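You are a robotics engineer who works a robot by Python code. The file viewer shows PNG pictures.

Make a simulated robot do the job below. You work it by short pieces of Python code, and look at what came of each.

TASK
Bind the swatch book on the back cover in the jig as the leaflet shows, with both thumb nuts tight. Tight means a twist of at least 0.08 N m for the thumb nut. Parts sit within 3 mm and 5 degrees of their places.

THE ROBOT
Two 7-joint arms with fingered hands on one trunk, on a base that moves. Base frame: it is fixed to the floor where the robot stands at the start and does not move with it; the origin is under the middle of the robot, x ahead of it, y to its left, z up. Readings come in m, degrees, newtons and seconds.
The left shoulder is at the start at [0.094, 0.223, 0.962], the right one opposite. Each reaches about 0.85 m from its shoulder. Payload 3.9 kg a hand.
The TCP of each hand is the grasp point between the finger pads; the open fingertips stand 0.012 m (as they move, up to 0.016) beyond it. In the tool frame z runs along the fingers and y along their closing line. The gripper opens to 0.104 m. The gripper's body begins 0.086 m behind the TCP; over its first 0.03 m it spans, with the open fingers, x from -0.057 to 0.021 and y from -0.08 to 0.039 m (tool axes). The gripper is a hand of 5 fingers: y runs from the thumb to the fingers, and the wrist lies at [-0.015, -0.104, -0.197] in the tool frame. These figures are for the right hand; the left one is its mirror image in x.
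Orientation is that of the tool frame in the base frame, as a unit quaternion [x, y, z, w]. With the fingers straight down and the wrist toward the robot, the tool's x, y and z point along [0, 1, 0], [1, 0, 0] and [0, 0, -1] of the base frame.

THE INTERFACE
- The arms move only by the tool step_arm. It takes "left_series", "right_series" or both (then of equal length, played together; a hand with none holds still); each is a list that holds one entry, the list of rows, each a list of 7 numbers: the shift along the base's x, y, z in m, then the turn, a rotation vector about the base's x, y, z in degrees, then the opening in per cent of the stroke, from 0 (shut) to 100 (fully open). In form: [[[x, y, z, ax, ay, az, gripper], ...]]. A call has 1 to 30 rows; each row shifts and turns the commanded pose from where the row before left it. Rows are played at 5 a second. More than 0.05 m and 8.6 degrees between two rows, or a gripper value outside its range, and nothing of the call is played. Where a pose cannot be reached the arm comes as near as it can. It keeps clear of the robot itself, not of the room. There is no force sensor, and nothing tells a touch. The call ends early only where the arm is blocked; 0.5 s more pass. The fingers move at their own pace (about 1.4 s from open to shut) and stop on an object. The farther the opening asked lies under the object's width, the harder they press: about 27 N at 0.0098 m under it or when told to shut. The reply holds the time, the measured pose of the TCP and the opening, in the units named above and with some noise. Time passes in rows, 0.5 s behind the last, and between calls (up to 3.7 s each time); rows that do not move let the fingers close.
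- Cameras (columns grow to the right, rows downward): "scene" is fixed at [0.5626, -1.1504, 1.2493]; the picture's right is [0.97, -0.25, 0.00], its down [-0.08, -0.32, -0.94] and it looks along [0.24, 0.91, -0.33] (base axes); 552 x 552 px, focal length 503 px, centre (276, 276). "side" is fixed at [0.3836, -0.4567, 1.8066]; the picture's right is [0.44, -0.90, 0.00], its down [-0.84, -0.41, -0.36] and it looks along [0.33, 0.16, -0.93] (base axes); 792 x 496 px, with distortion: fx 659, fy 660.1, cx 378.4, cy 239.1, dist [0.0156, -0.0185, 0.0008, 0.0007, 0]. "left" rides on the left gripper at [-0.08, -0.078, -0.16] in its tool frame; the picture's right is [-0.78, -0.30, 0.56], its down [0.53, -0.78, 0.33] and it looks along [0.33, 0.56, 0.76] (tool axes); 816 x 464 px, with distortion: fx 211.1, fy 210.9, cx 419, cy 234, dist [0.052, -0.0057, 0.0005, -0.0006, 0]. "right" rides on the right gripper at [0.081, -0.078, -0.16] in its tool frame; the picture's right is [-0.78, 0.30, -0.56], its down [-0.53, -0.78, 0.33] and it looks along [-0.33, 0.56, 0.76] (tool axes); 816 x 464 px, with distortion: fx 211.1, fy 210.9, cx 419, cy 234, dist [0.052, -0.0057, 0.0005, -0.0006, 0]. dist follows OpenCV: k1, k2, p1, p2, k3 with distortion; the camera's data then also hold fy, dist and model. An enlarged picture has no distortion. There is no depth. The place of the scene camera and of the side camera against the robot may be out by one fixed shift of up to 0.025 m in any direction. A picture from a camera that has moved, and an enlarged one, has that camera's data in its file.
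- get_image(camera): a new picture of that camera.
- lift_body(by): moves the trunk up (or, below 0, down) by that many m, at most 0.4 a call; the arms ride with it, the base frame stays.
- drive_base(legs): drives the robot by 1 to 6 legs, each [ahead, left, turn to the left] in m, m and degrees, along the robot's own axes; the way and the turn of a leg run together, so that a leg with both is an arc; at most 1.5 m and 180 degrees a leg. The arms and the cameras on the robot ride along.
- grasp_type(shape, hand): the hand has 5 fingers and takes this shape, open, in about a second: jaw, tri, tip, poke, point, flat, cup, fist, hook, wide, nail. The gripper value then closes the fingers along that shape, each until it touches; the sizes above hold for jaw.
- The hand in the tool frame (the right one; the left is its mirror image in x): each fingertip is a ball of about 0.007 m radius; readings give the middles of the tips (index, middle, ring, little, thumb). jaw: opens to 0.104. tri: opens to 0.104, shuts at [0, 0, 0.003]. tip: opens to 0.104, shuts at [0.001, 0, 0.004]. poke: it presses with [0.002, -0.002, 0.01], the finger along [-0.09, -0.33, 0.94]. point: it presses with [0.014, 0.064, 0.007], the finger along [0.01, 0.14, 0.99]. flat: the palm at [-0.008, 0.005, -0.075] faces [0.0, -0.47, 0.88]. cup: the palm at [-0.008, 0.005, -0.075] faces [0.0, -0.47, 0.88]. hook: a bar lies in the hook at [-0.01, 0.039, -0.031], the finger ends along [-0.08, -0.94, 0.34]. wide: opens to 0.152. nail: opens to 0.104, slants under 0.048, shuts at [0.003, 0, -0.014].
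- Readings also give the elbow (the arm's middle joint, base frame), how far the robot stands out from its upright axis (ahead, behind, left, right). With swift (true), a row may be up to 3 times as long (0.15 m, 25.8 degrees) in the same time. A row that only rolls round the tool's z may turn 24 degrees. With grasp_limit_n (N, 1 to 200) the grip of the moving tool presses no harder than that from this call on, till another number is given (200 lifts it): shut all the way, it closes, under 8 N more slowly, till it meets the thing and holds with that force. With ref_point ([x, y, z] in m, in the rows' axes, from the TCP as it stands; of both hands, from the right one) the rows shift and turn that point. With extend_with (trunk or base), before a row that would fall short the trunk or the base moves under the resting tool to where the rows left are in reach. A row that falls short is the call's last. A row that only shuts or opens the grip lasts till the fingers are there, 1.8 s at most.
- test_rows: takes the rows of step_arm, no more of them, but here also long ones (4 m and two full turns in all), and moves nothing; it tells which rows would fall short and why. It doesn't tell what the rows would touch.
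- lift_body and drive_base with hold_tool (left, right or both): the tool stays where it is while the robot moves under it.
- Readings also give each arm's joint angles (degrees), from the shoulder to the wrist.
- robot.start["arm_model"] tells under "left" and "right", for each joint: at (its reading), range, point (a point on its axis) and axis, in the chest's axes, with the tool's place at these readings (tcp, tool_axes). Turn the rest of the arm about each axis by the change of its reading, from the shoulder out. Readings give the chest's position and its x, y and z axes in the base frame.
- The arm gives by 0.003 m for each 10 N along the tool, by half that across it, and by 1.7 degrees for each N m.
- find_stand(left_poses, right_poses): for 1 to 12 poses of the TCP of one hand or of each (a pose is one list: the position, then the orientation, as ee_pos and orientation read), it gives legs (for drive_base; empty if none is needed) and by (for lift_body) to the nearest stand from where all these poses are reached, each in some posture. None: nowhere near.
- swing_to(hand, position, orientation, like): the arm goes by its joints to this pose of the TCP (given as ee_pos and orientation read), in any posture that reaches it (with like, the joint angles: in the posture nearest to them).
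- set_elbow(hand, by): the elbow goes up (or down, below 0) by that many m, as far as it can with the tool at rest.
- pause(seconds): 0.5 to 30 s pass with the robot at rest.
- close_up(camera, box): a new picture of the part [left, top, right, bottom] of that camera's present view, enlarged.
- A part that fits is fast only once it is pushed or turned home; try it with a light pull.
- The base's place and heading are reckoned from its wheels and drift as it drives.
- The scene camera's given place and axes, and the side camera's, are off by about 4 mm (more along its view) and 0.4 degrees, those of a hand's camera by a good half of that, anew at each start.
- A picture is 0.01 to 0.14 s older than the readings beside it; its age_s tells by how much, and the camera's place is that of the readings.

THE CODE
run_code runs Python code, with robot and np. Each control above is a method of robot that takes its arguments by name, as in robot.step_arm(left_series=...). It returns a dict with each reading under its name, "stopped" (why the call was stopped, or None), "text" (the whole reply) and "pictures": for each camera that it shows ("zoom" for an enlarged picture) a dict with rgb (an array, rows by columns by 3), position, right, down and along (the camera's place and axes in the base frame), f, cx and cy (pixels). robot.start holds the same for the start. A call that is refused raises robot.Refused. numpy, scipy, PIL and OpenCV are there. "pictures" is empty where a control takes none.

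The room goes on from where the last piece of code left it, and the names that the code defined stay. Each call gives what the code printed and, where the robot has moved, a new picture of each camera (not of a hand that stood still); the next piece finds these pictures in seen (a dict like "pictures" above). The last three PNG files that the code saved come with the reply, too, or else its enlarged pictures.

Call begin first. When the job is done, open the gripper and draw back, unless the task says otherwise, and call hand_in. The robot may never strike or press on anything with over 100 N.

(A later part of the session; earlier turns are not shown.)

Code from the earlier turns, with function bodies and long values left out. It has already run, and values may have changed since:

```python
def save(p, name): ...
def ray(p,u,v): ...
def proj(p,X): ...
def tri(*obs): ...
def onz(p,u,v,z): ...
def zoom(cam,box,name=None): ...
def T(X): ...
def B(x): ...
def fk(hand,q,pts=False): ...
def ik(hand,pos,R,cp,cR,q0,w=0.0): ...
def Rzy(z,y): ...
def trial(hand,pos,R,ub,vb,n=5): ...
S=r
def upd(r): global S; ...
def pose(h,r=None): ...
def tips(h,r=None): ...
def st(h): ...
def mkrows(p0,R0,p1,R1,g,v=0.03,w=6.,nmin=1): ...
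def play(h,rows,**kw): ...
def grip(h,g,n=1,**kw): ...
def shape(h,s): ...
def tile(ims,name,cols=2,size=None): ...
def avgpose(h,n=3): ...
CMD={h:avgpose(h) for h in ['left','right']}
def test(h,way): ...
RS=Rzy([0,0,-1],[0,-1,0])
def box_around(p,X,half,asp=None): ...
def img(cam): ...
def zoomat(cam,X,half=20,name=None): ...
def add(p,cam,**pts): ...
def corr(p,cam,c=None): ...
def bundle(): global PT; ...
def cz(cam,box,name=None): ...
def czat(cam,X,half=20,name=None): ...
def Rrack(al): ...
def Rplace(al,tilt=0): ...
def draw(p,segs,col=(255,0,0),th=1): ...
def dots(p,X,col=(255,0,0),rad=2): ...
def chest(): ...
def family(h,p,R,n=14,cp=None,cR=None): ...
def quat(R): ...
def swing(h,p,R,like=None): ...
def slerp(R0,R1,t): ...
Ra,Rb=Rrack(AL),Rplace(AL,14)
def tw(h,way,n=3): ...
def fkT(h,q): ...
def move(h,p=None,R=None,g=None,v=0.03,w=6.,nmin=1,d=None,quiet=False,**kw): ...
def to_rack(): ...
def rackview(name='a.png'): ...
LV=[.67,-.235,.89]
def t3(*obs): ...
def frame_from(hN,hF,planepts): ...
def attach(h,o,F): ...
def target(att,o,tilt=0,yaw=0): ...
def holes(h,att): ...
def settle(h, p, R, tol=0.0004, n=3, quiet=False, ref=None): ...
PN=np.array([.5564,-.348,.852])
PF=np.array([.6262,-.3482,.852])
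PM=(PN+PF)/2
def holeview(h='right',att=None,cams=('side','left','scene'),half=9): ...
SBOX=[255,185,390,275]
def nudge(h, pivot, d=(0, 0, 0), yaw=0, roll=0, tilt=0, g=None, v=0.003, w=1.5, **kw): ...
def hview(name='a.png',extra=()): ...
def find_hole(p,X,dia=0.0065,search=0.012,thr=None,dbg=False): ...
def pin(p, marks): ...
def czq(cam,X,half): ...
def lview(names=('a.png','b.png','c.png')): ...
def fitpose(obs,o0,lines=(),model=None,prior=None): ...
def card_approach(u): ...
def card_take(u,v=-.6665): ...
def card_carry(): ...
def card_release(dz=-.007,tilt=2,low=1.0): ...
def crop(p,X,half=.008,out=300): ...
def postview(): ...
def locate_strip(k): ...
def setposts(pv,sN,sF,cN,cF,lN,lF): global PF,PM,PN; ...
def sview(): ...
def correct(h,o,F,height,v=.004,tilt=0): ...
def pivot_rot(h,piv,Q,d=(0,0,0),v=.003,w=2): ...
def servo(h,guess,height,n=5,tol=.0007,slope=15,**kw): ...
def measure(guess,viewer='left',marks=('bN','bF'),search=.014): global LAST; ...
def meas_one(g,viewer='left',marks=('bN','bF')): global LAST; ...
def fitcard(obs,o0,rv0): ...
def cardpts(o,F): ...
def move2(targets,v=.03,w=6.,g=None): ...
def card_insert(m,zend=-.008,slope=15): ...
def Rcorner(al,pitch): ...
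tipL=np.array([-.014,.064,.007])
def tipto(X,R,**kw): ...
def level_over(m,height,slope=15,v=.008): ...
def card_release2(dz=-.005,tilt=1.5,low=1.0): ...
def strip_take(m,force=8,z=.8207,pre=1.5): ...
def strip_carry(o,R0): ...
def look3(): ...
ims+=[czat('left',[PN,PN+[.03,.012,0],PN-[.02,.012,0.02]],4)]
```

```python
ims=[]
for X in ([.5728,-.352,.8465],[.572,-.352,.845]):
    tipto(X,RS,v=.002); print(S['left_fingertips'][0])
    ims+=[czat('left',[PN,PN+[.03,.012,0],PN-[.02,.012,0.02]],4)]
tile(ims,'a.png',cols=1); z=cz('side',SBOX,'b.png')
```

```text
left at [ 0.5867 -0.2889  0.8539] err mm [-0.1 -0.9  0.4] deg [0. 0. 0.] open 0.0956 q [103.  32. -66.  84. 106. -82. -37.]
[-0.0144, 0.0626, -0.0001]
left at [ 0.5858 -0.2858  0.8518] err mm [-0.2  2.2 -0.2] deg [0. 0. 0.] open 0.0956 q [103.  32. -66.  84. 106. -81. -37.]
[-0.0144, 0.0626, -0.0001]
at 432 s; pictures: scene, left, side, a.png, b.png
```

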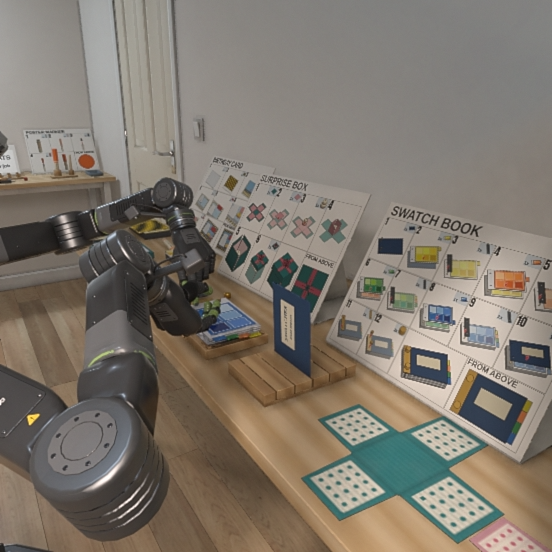

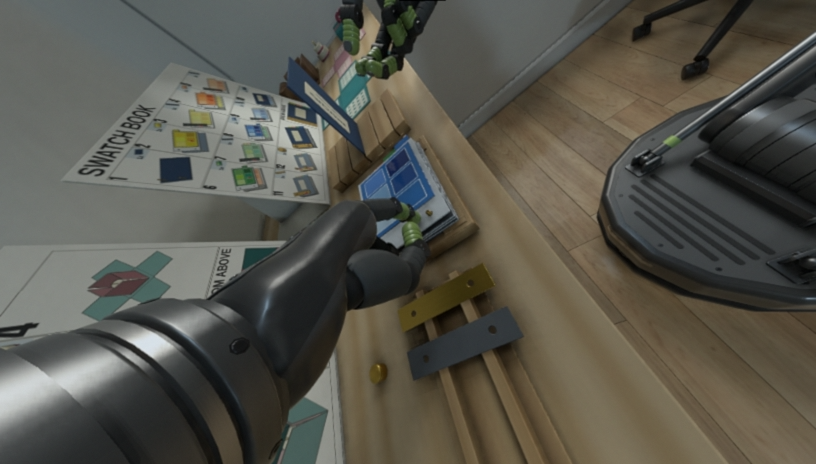

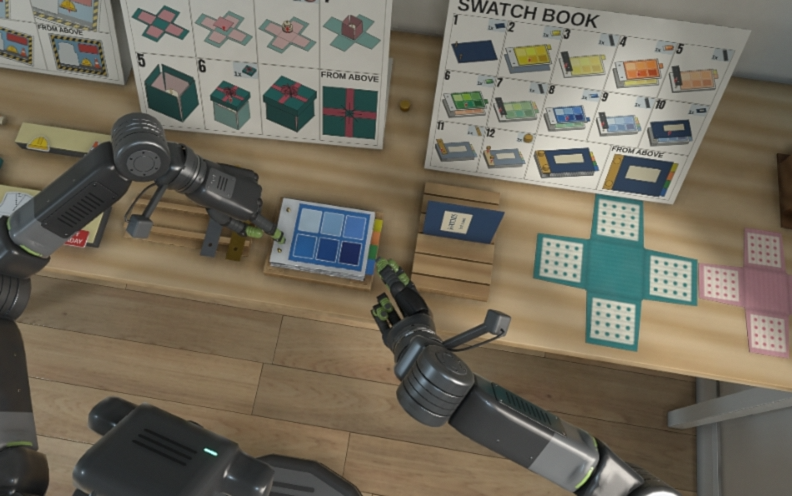

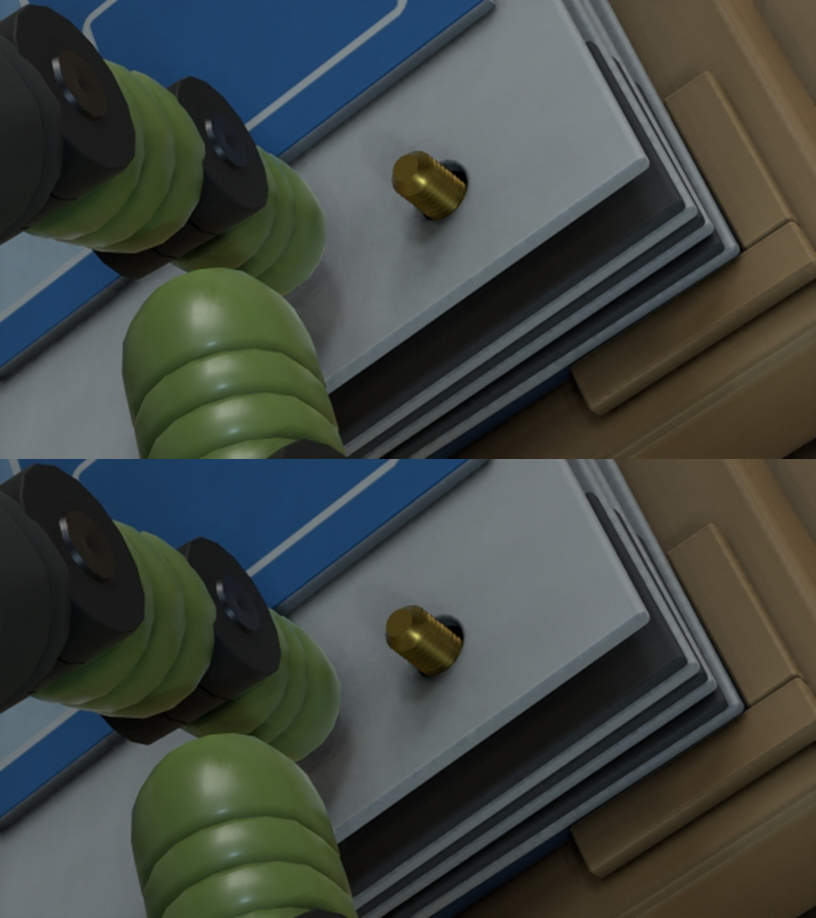

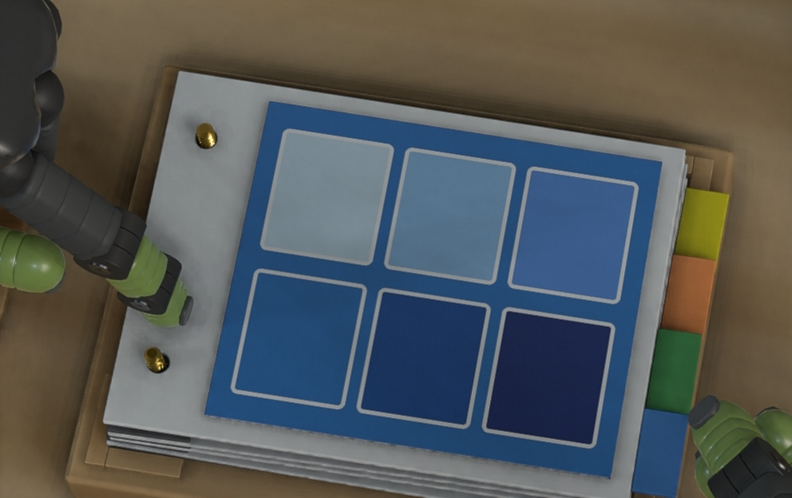

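```python
ims=[]
for X in ([.573,-.352,.841],[.574,-.352,.8365]):
    tipto(X,RS,v=.002); print(S['left_fingertips'][0])
    ims+=[czat('left',[PN,PN+[.03,.012,0],PN-[.02,.012,0.02]],4)]
tile(ims,'a.png',cols=1); z=cz('side',SBOX,'b.png')
```

```text
left at [ 0.5881 -0.2871  0.8489] err mm [1.1 0.9 0.9] deg [-0.1 -0.1  0. ] open 0.0956 q [102.  32. -66.  84. 106. -81. -38.]
[-0.0144, 0.0626, -0.0001]
left at [ 0.5882 -0.2874  0.8455] err mm [0.2 0.6 2. ] deg [-0.6 -0.1 -0.2] open 0.0 q [102.  32. -66.  84. 106. -81. -38.]
[-0.0141, 0.0644, -0.0007]
at 434 s; pictures: scene, left, side, a.png, b.png
```

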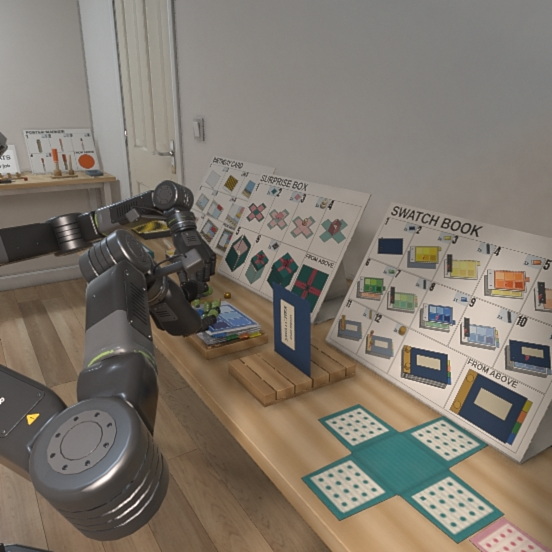

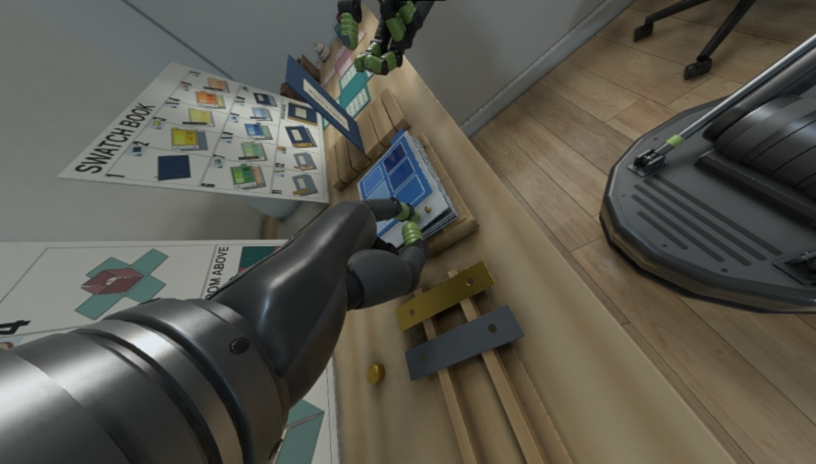

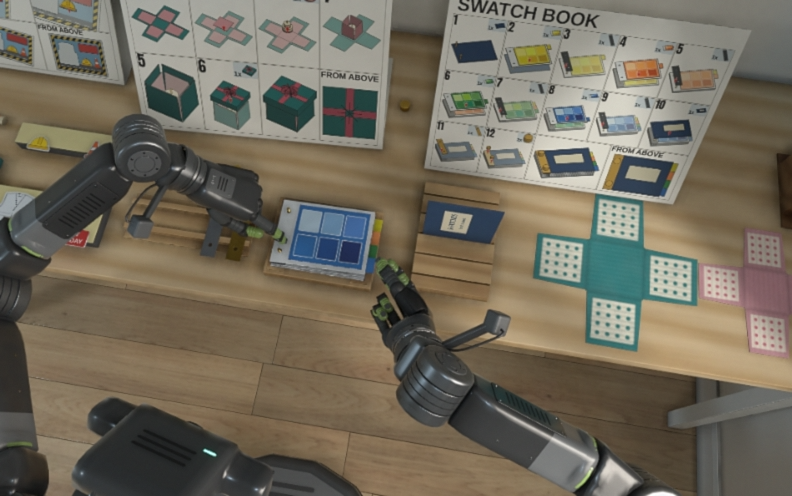

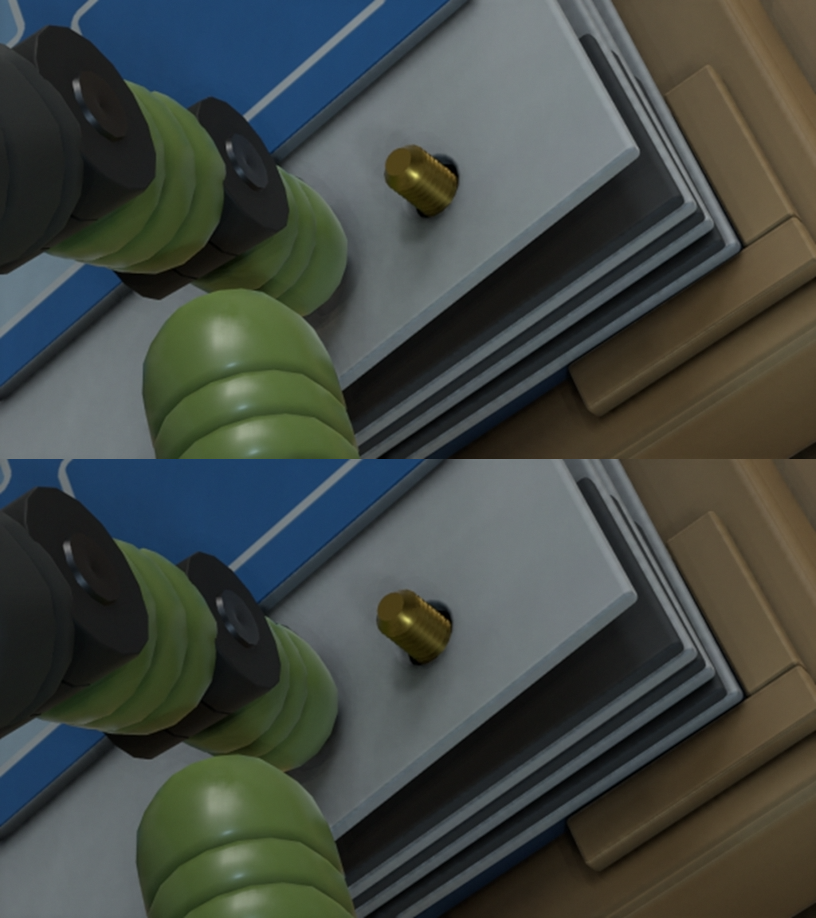

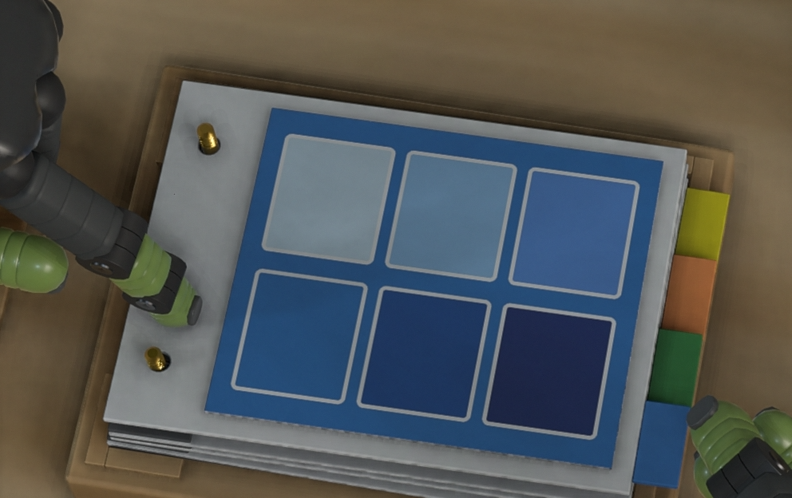

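```python
tipto([.574,-.352,.846],RS,v=.003)
ims=[czat('left',[PN+[0,0,.004],PN+[.01,.008,-.012],PN-[.01,.008,0.012]],2)]
tipto([.574,-.350,.87],RS,v=.01)
ims+=[czat('left',[PN+[0,0,.004],PN+[.01,.008,-.012],PN-[.01,.008,0.012]],2)]
tile(ims,'a.png',cols=1); z=cz('side',SBOX,'b.png')
tile([czat('side',[PN,PN+[.008,.008,0],PN-[.008,.008,0.01]],2),czat('side',[PF,PF+[.008,.008,0],PF-[.008,.008,0.01]],2)],'c.png',cols=1)
```

```text
left at [ 0.5884 -0.2874  0.8547] err mm [0.4 0.6 1.7] deg [-0.1 -0.2  0. ] open 0.0 q [103.  31. -66.  83. 106. -82. -38.]
left at [ 0.5895 -0.2849  0.8774] err mm [1.5 1.1 0.4] deg [-0.1 -0.2  0. ] open 0.0957 q [105.  31. -66.  82. 108. -84. -37.]
at 436 s; pictures: scene, left, side, a.png, b.png, c.png
```

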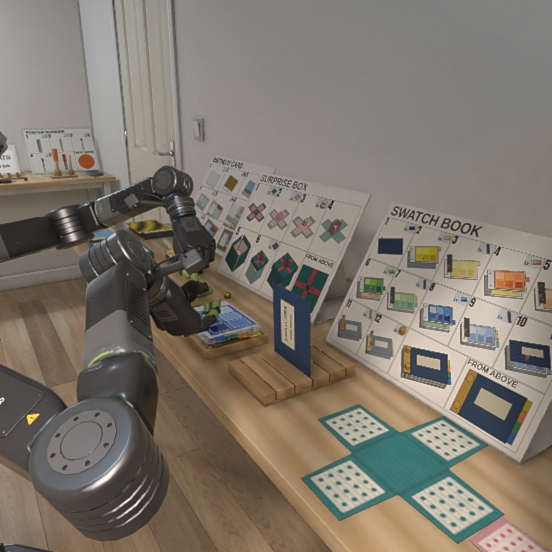

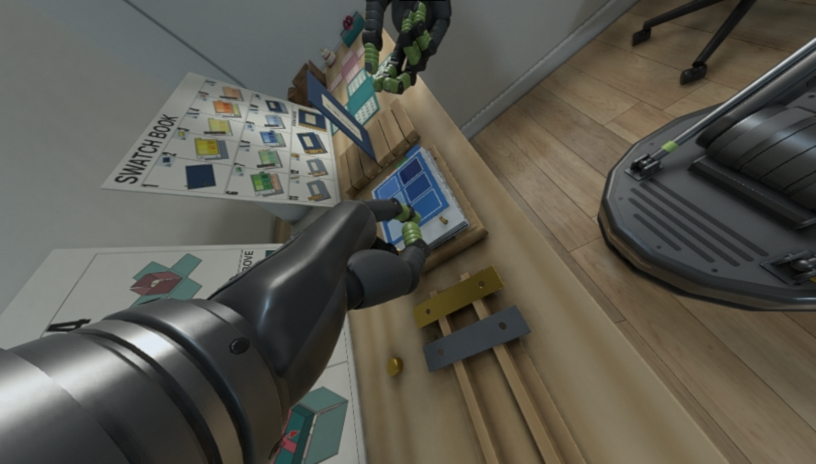

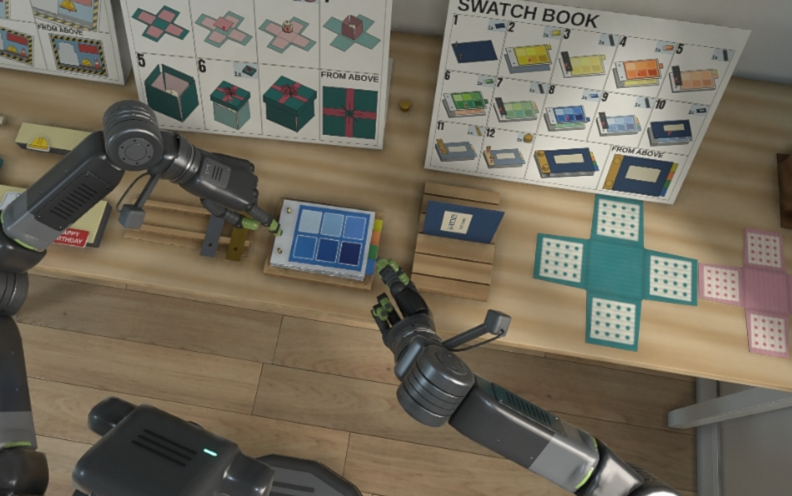

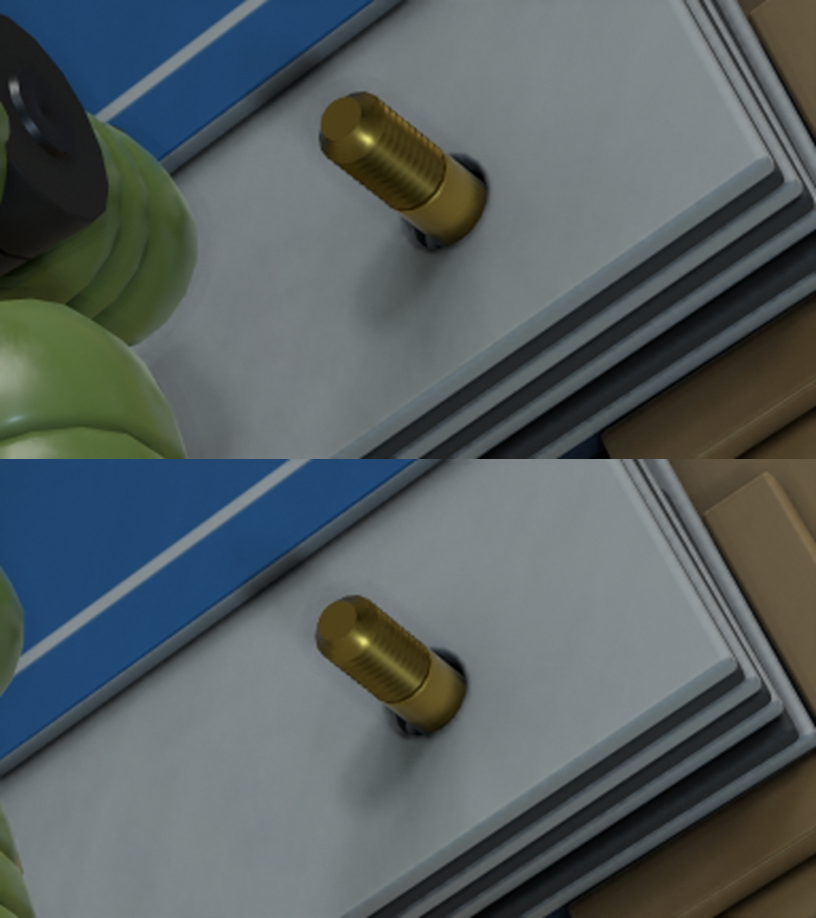

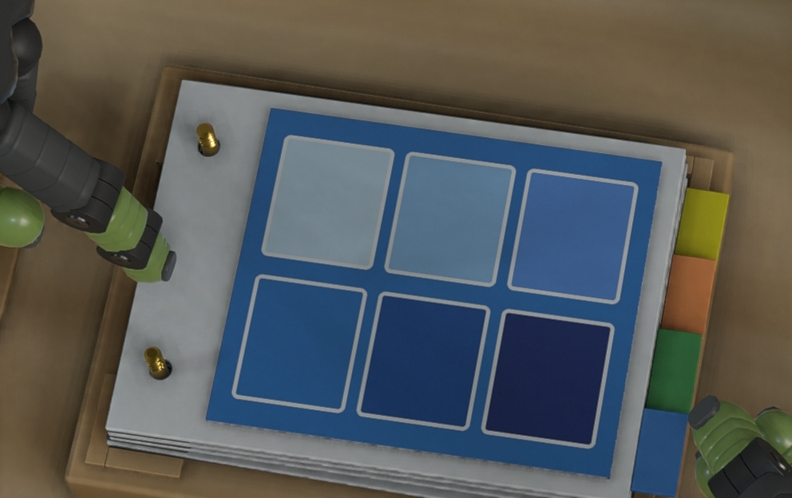

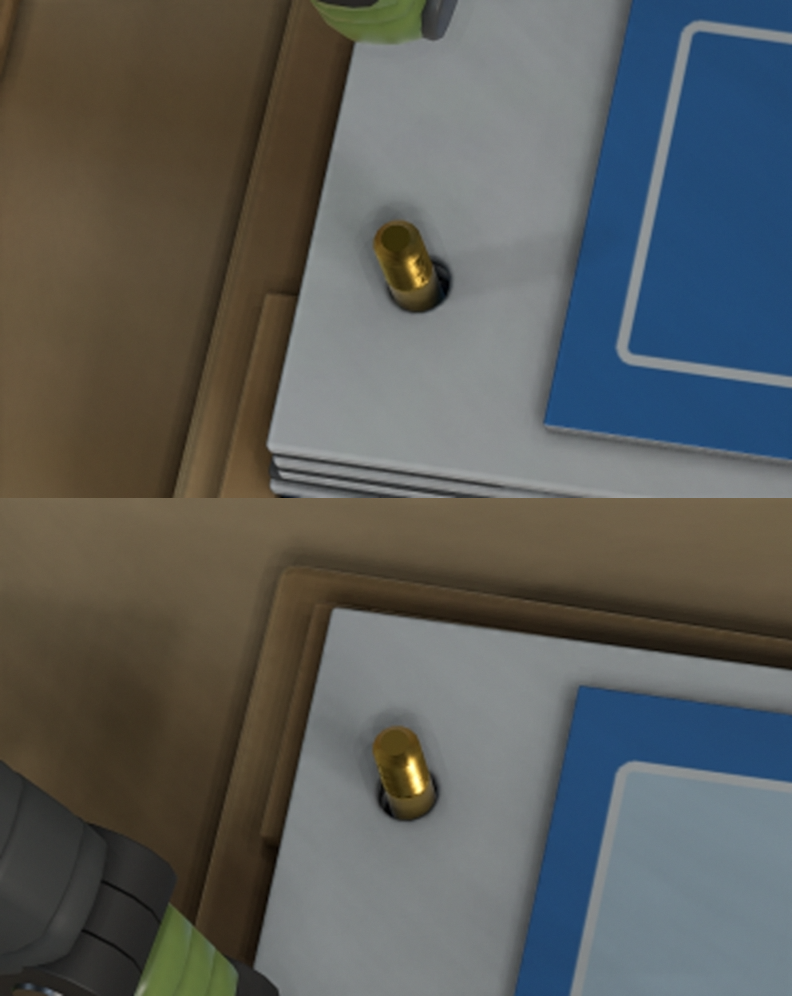

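```python
move('left',[.62,-.26,.92],RS,quiet=True)
shape('left','tri')
move('left',LV,RS,g=29)
move('right',[.55,-.50,1.02],slerp(CMD['right'][1],Ra,.5),w=7,quiet=True)
move('right',[.56,-.60,1.04],Ra,w=7,quiet=True)
move('right',[.58,-.73,1.02],Ra,quiet=True)
move('right',[.64,-.74,.96],Ra,g=12)
pv=postview()
m4=locate_strip('s4')
save(dots(LAST[0],m4,(0,255,0),2),'b.png'); cz('scene',[165,285,270,370],'c.png');
```

```text
left at [ 0.6704 -0.2339  0.8892] err mm [ 0.4  1.1 -0.8] deg [-0.1  0.   0. ] open 0.0366 q [109.  23. -64.  52. 107. -93. -56.]
right at [ 0.6435 -0.7412  0.9582] err mm [ 3.5 -1.2 -1.8] deg [-0.3  0.3  0.2] open 0.0141 q [  88.   65.  -44.   66.  -53.   70. -162.]
  N [  0.6 117.2 -32.5] F [  0.6 117.3 -32.9] len 69.8 res [0.0001, 0.0002]
[array([ 0.5567, -0.2306,  0.8185]), array([ 0.6265, -0.2307,  0.8185])]
at 446 s; pictures: scene, right, left, side, a.png, b.png, c.png
```

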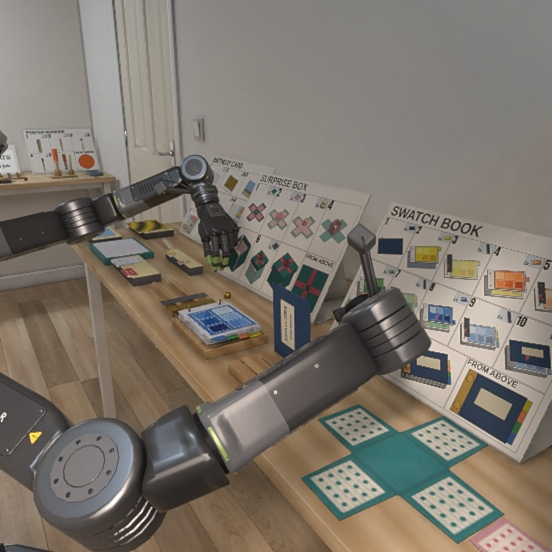

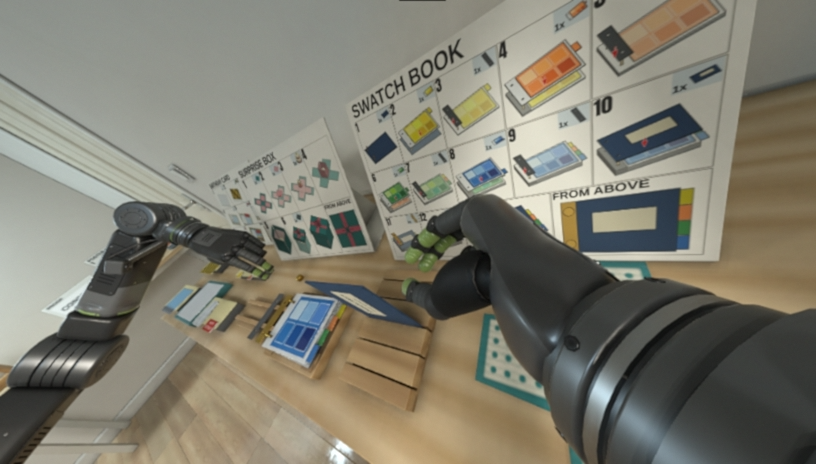

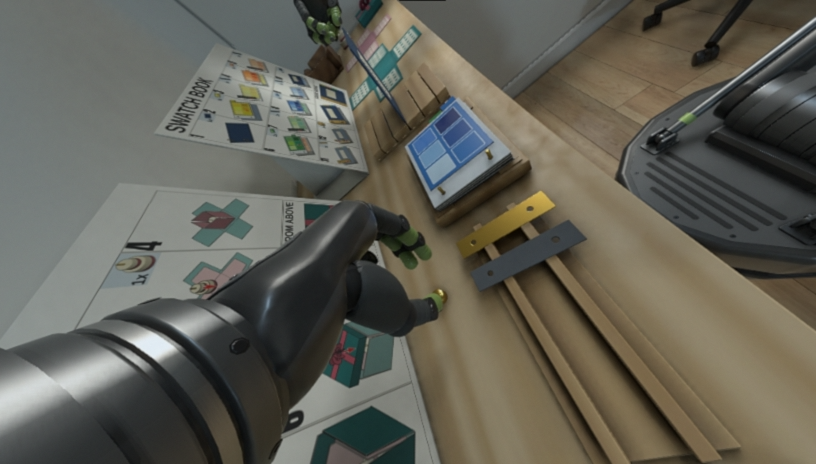

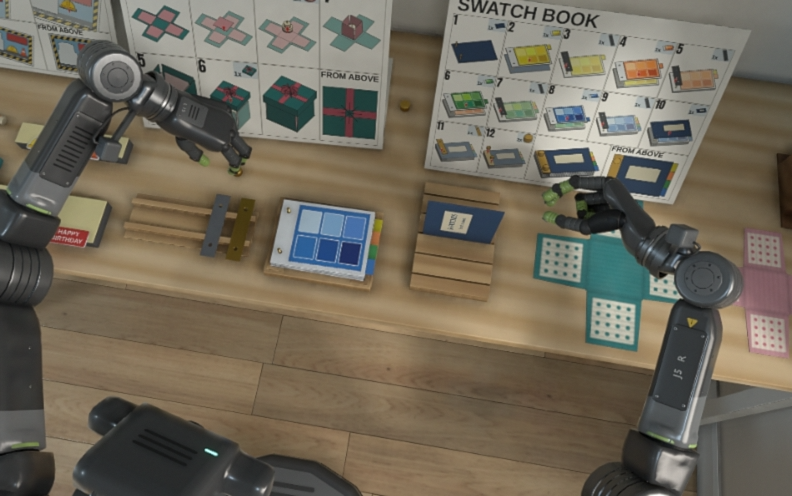

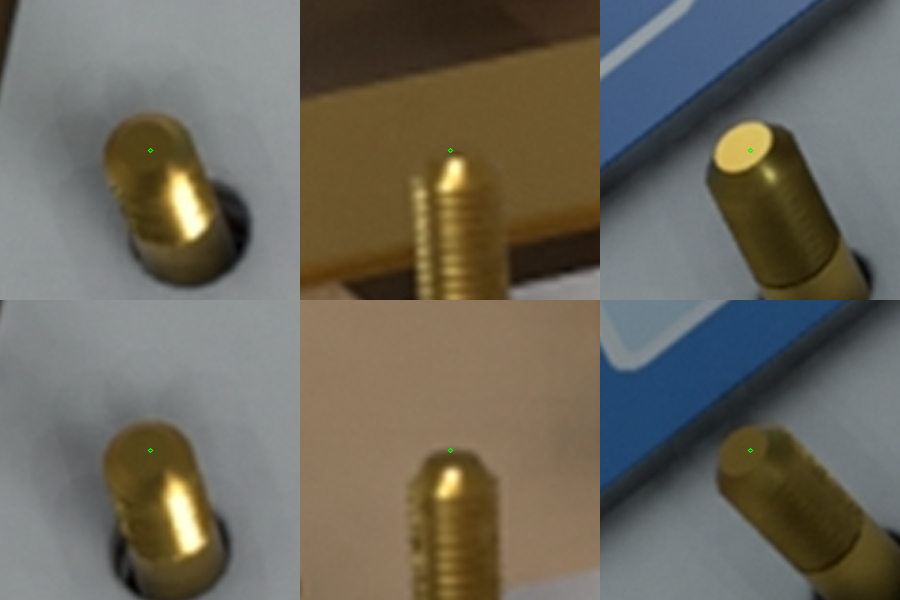

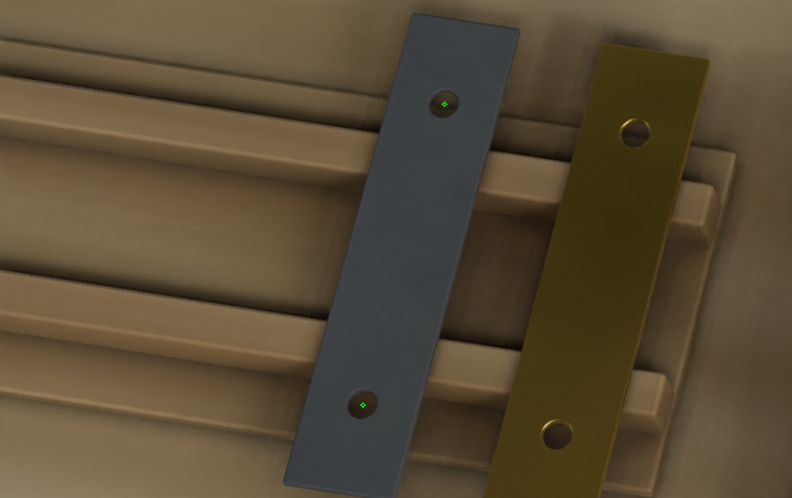

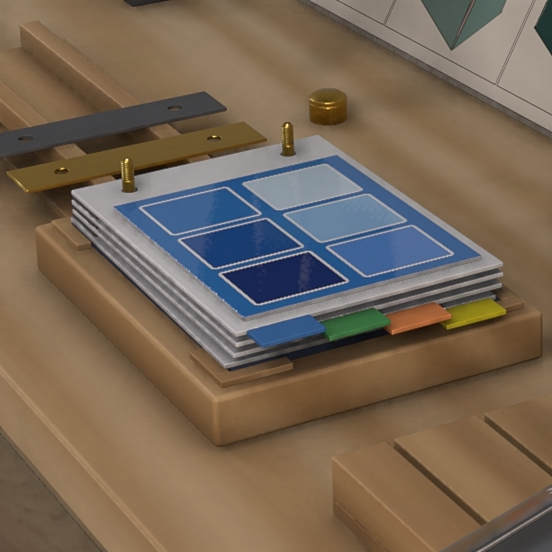

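```python
setposts(pv,(145,147),(144,153),(155,156),(153,153),(143,147),(144,151))
o,R0=strip_take(m4)
```

```text
(array([ 0.5563, -0.3479,  0.851 ]), [0.0004, 0.0003, 0.0003]) (array([ 0.626 , -0.3479,  0.8514]), [0.0004, 0.0002, 0.0003])
left at [ 0.5921 -0.2276  0.8354] err mm [0.5 1.1 0.4] deg [-0.1  0.4  0.1] open 0.0303 q [ 99.  39. -64.  83. 109. -83. -45.]
left at [ 0.5918 -0.2298  0.8202] err mm [ 0.2 -1.1 -0.5] deg [-0.1  0.4  0.1] open 0.0303 q [ 97.  39. -64.  84. 108. -82. -46.]
0.0158 [[-0.0087, 0.015, 0.0049], [0.0088, 0.0165, 0.0036], [0.0236, -0.0073, -0.0611], [0.0363, -0.0072, -0.0668], [0.0001, -0.0193, 0.0047]]
0.0169 [[-0.0087, 0.015, 0.0049], [0.0088, 0.0165, 0.0036], [0.0247, -0.0041, -0.0663], [0.0364, -0.0064, -0.0713], [-0.0001, -0.0196, 0.0033]]
at 453 s; pictures: scene, left, side, a.png
```

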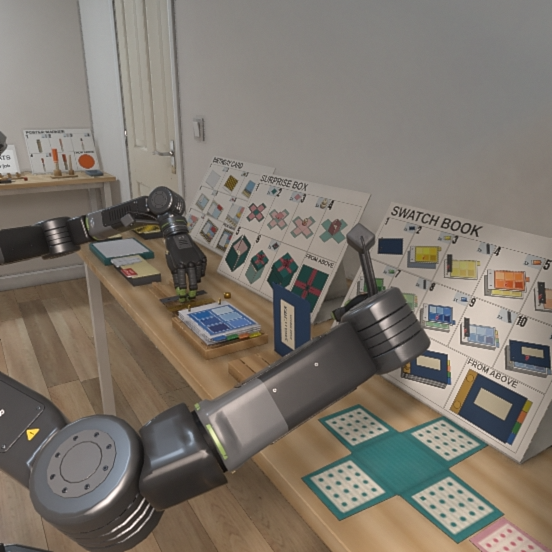

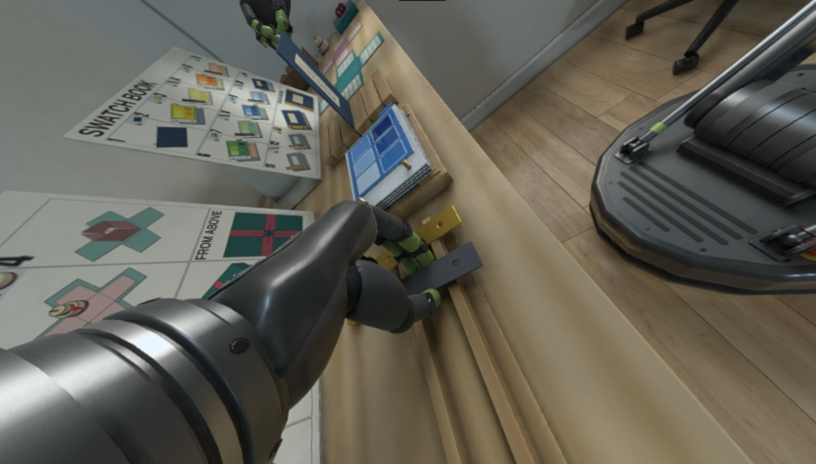

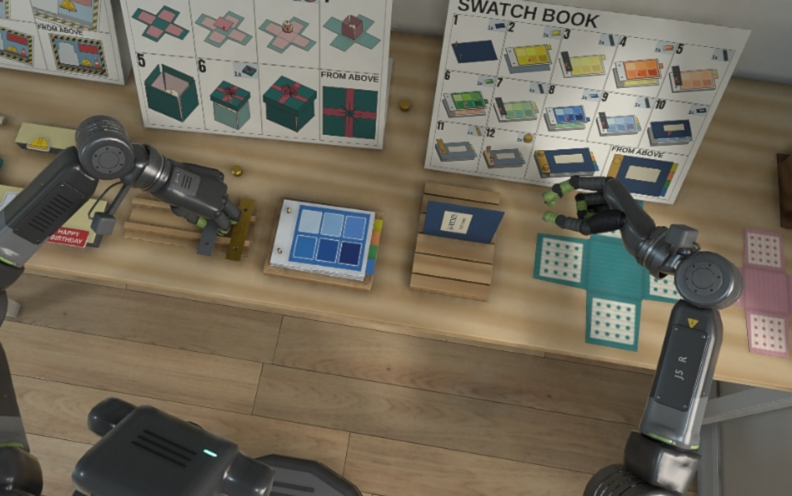

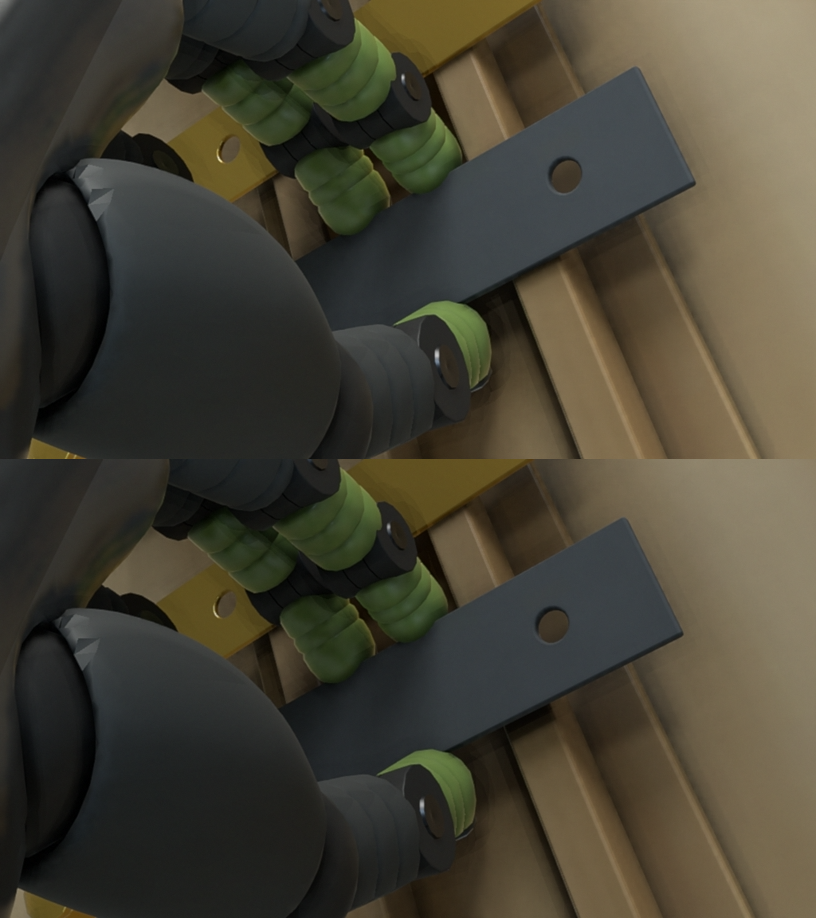

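```python
strip_carry(o,R0)
L_,Sd,Sc,Rr=sview()
```

```text
left at [ 0.5911 -0.349   0.8633] err mm [ 1.  -1.   1.3] deg [-0.1  0.   0. ] open 0.0179 q [104.  24. -67.  80. 105. -79. -34.]
0.0179 [[-0.0087, 0.015, 0.0049], [0.0088, 0.0165, 0.0036], [0.0247, -0.0041, -0.0663], [0.0364, -0.0064, -0.0713], [-0.0001, -0.0196, 0.0033]]
at 458 s; pictures: scene, left, side, a.png, b.png, c.png
```

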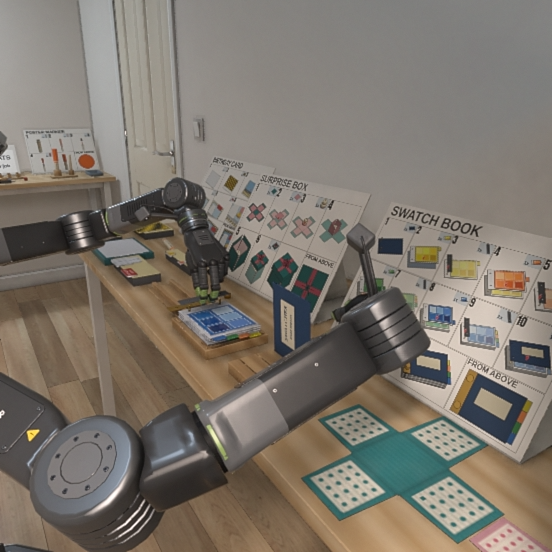

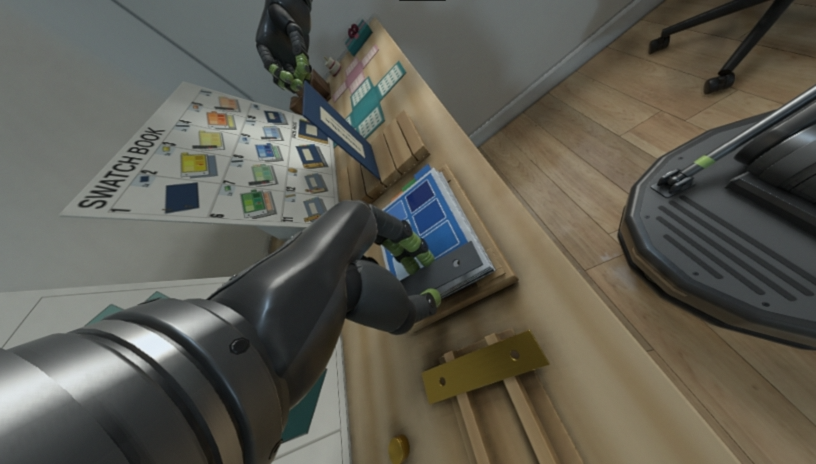

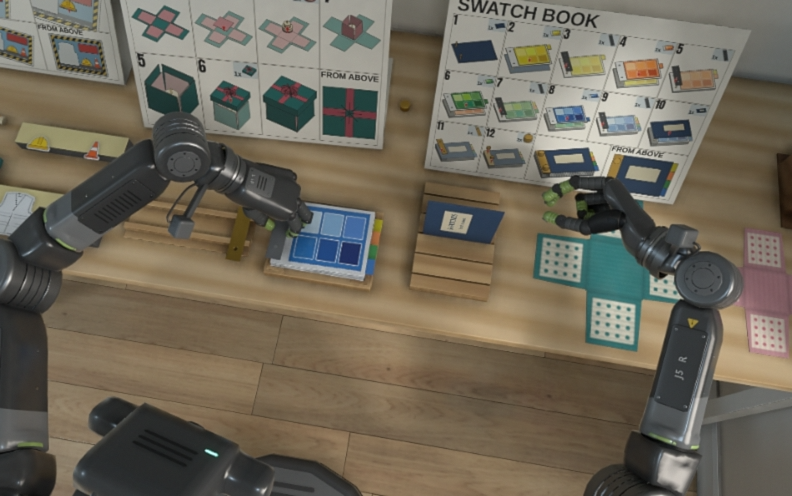

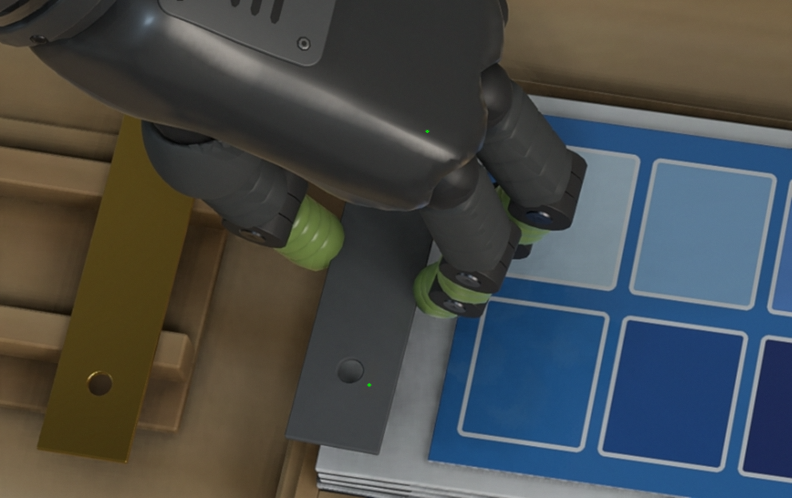

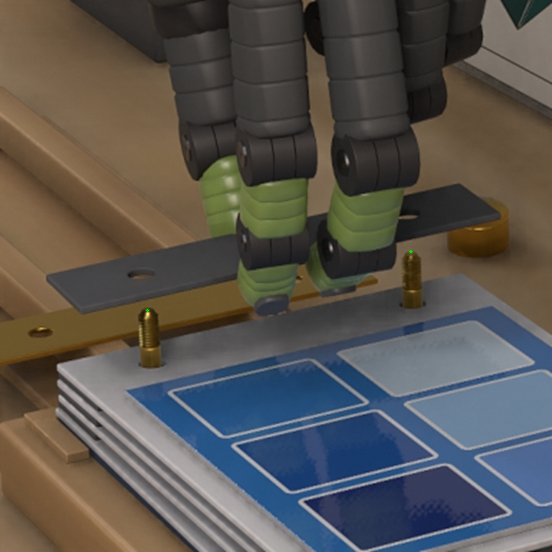

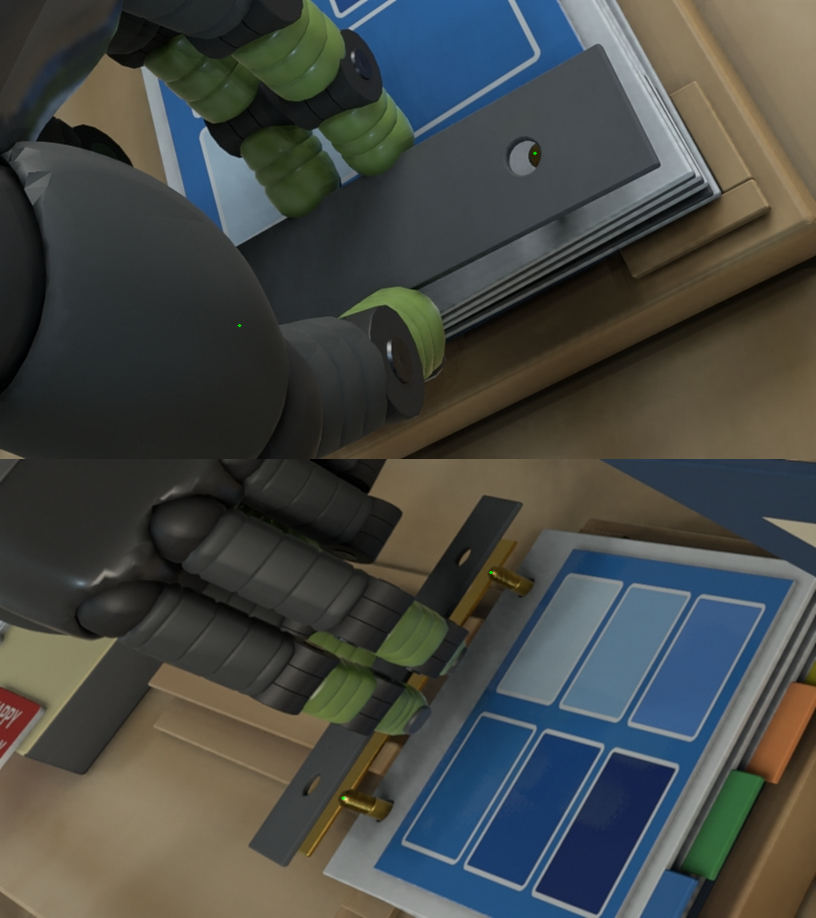

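```python
obs=[(L_,'hN',(524,157)),(L_,'NR',(599,44),.5),(L_,'NL',(660,166),.5),(Sd,'hN',(350,370)),(Sd,'NL',(286,437),.5),(Sd,'NR',(378,454),.5),
(Sc,'hN',(141,274)),(Sc,'hF',(408,214)),(Sc,'NL',(47,275),.5),(Sc,'NR',(82,308),.5),(Sc,'FL',(459,183),.5),(Sc,'FR',(500,213),.5),
(Rr,'hN',(312,327)),(Rr,'hF',(464,98)),(Rr,'NL',(249,386),.5),(Rr,'FL',(485,37),.5),(Rr,'FR',(522,44),.5)]
o,F=fitpose(obs,PM+[0,0,.008])
correct('left',o,F,.0035)
L_,Sd,Sc,Rr=sview()
```

```text
res [-0.5  0.2 -0.3  0.2 -0.5 -0.   0.2  0.1 -0.1 -0.2 -0.  -0.1 -0.2 -0.1 -0.  -0.  -0.2 -0.1 -0.3  0.   0.1 -0.  -0.   0.   0.3 -0.1 -0.1  0.4  0.1
  0.2 -0.1  0.1 -0.3  0.3]
N [0.1 3.4 8. ] F [0.3 1.  9.5] rot [ 0.8 -1.5 -2. ]
left at [ 0.5909 -0.351   0.8563] err mm [ 0.8 -0.8 -0.5] deg [-0.1 -0.1  0. ] open 0.0179 q [104.  24. -67.  80. 104. -78. -32.]
at 459 s; pictures: scene, left, side, a.png, b.png, c.png
```

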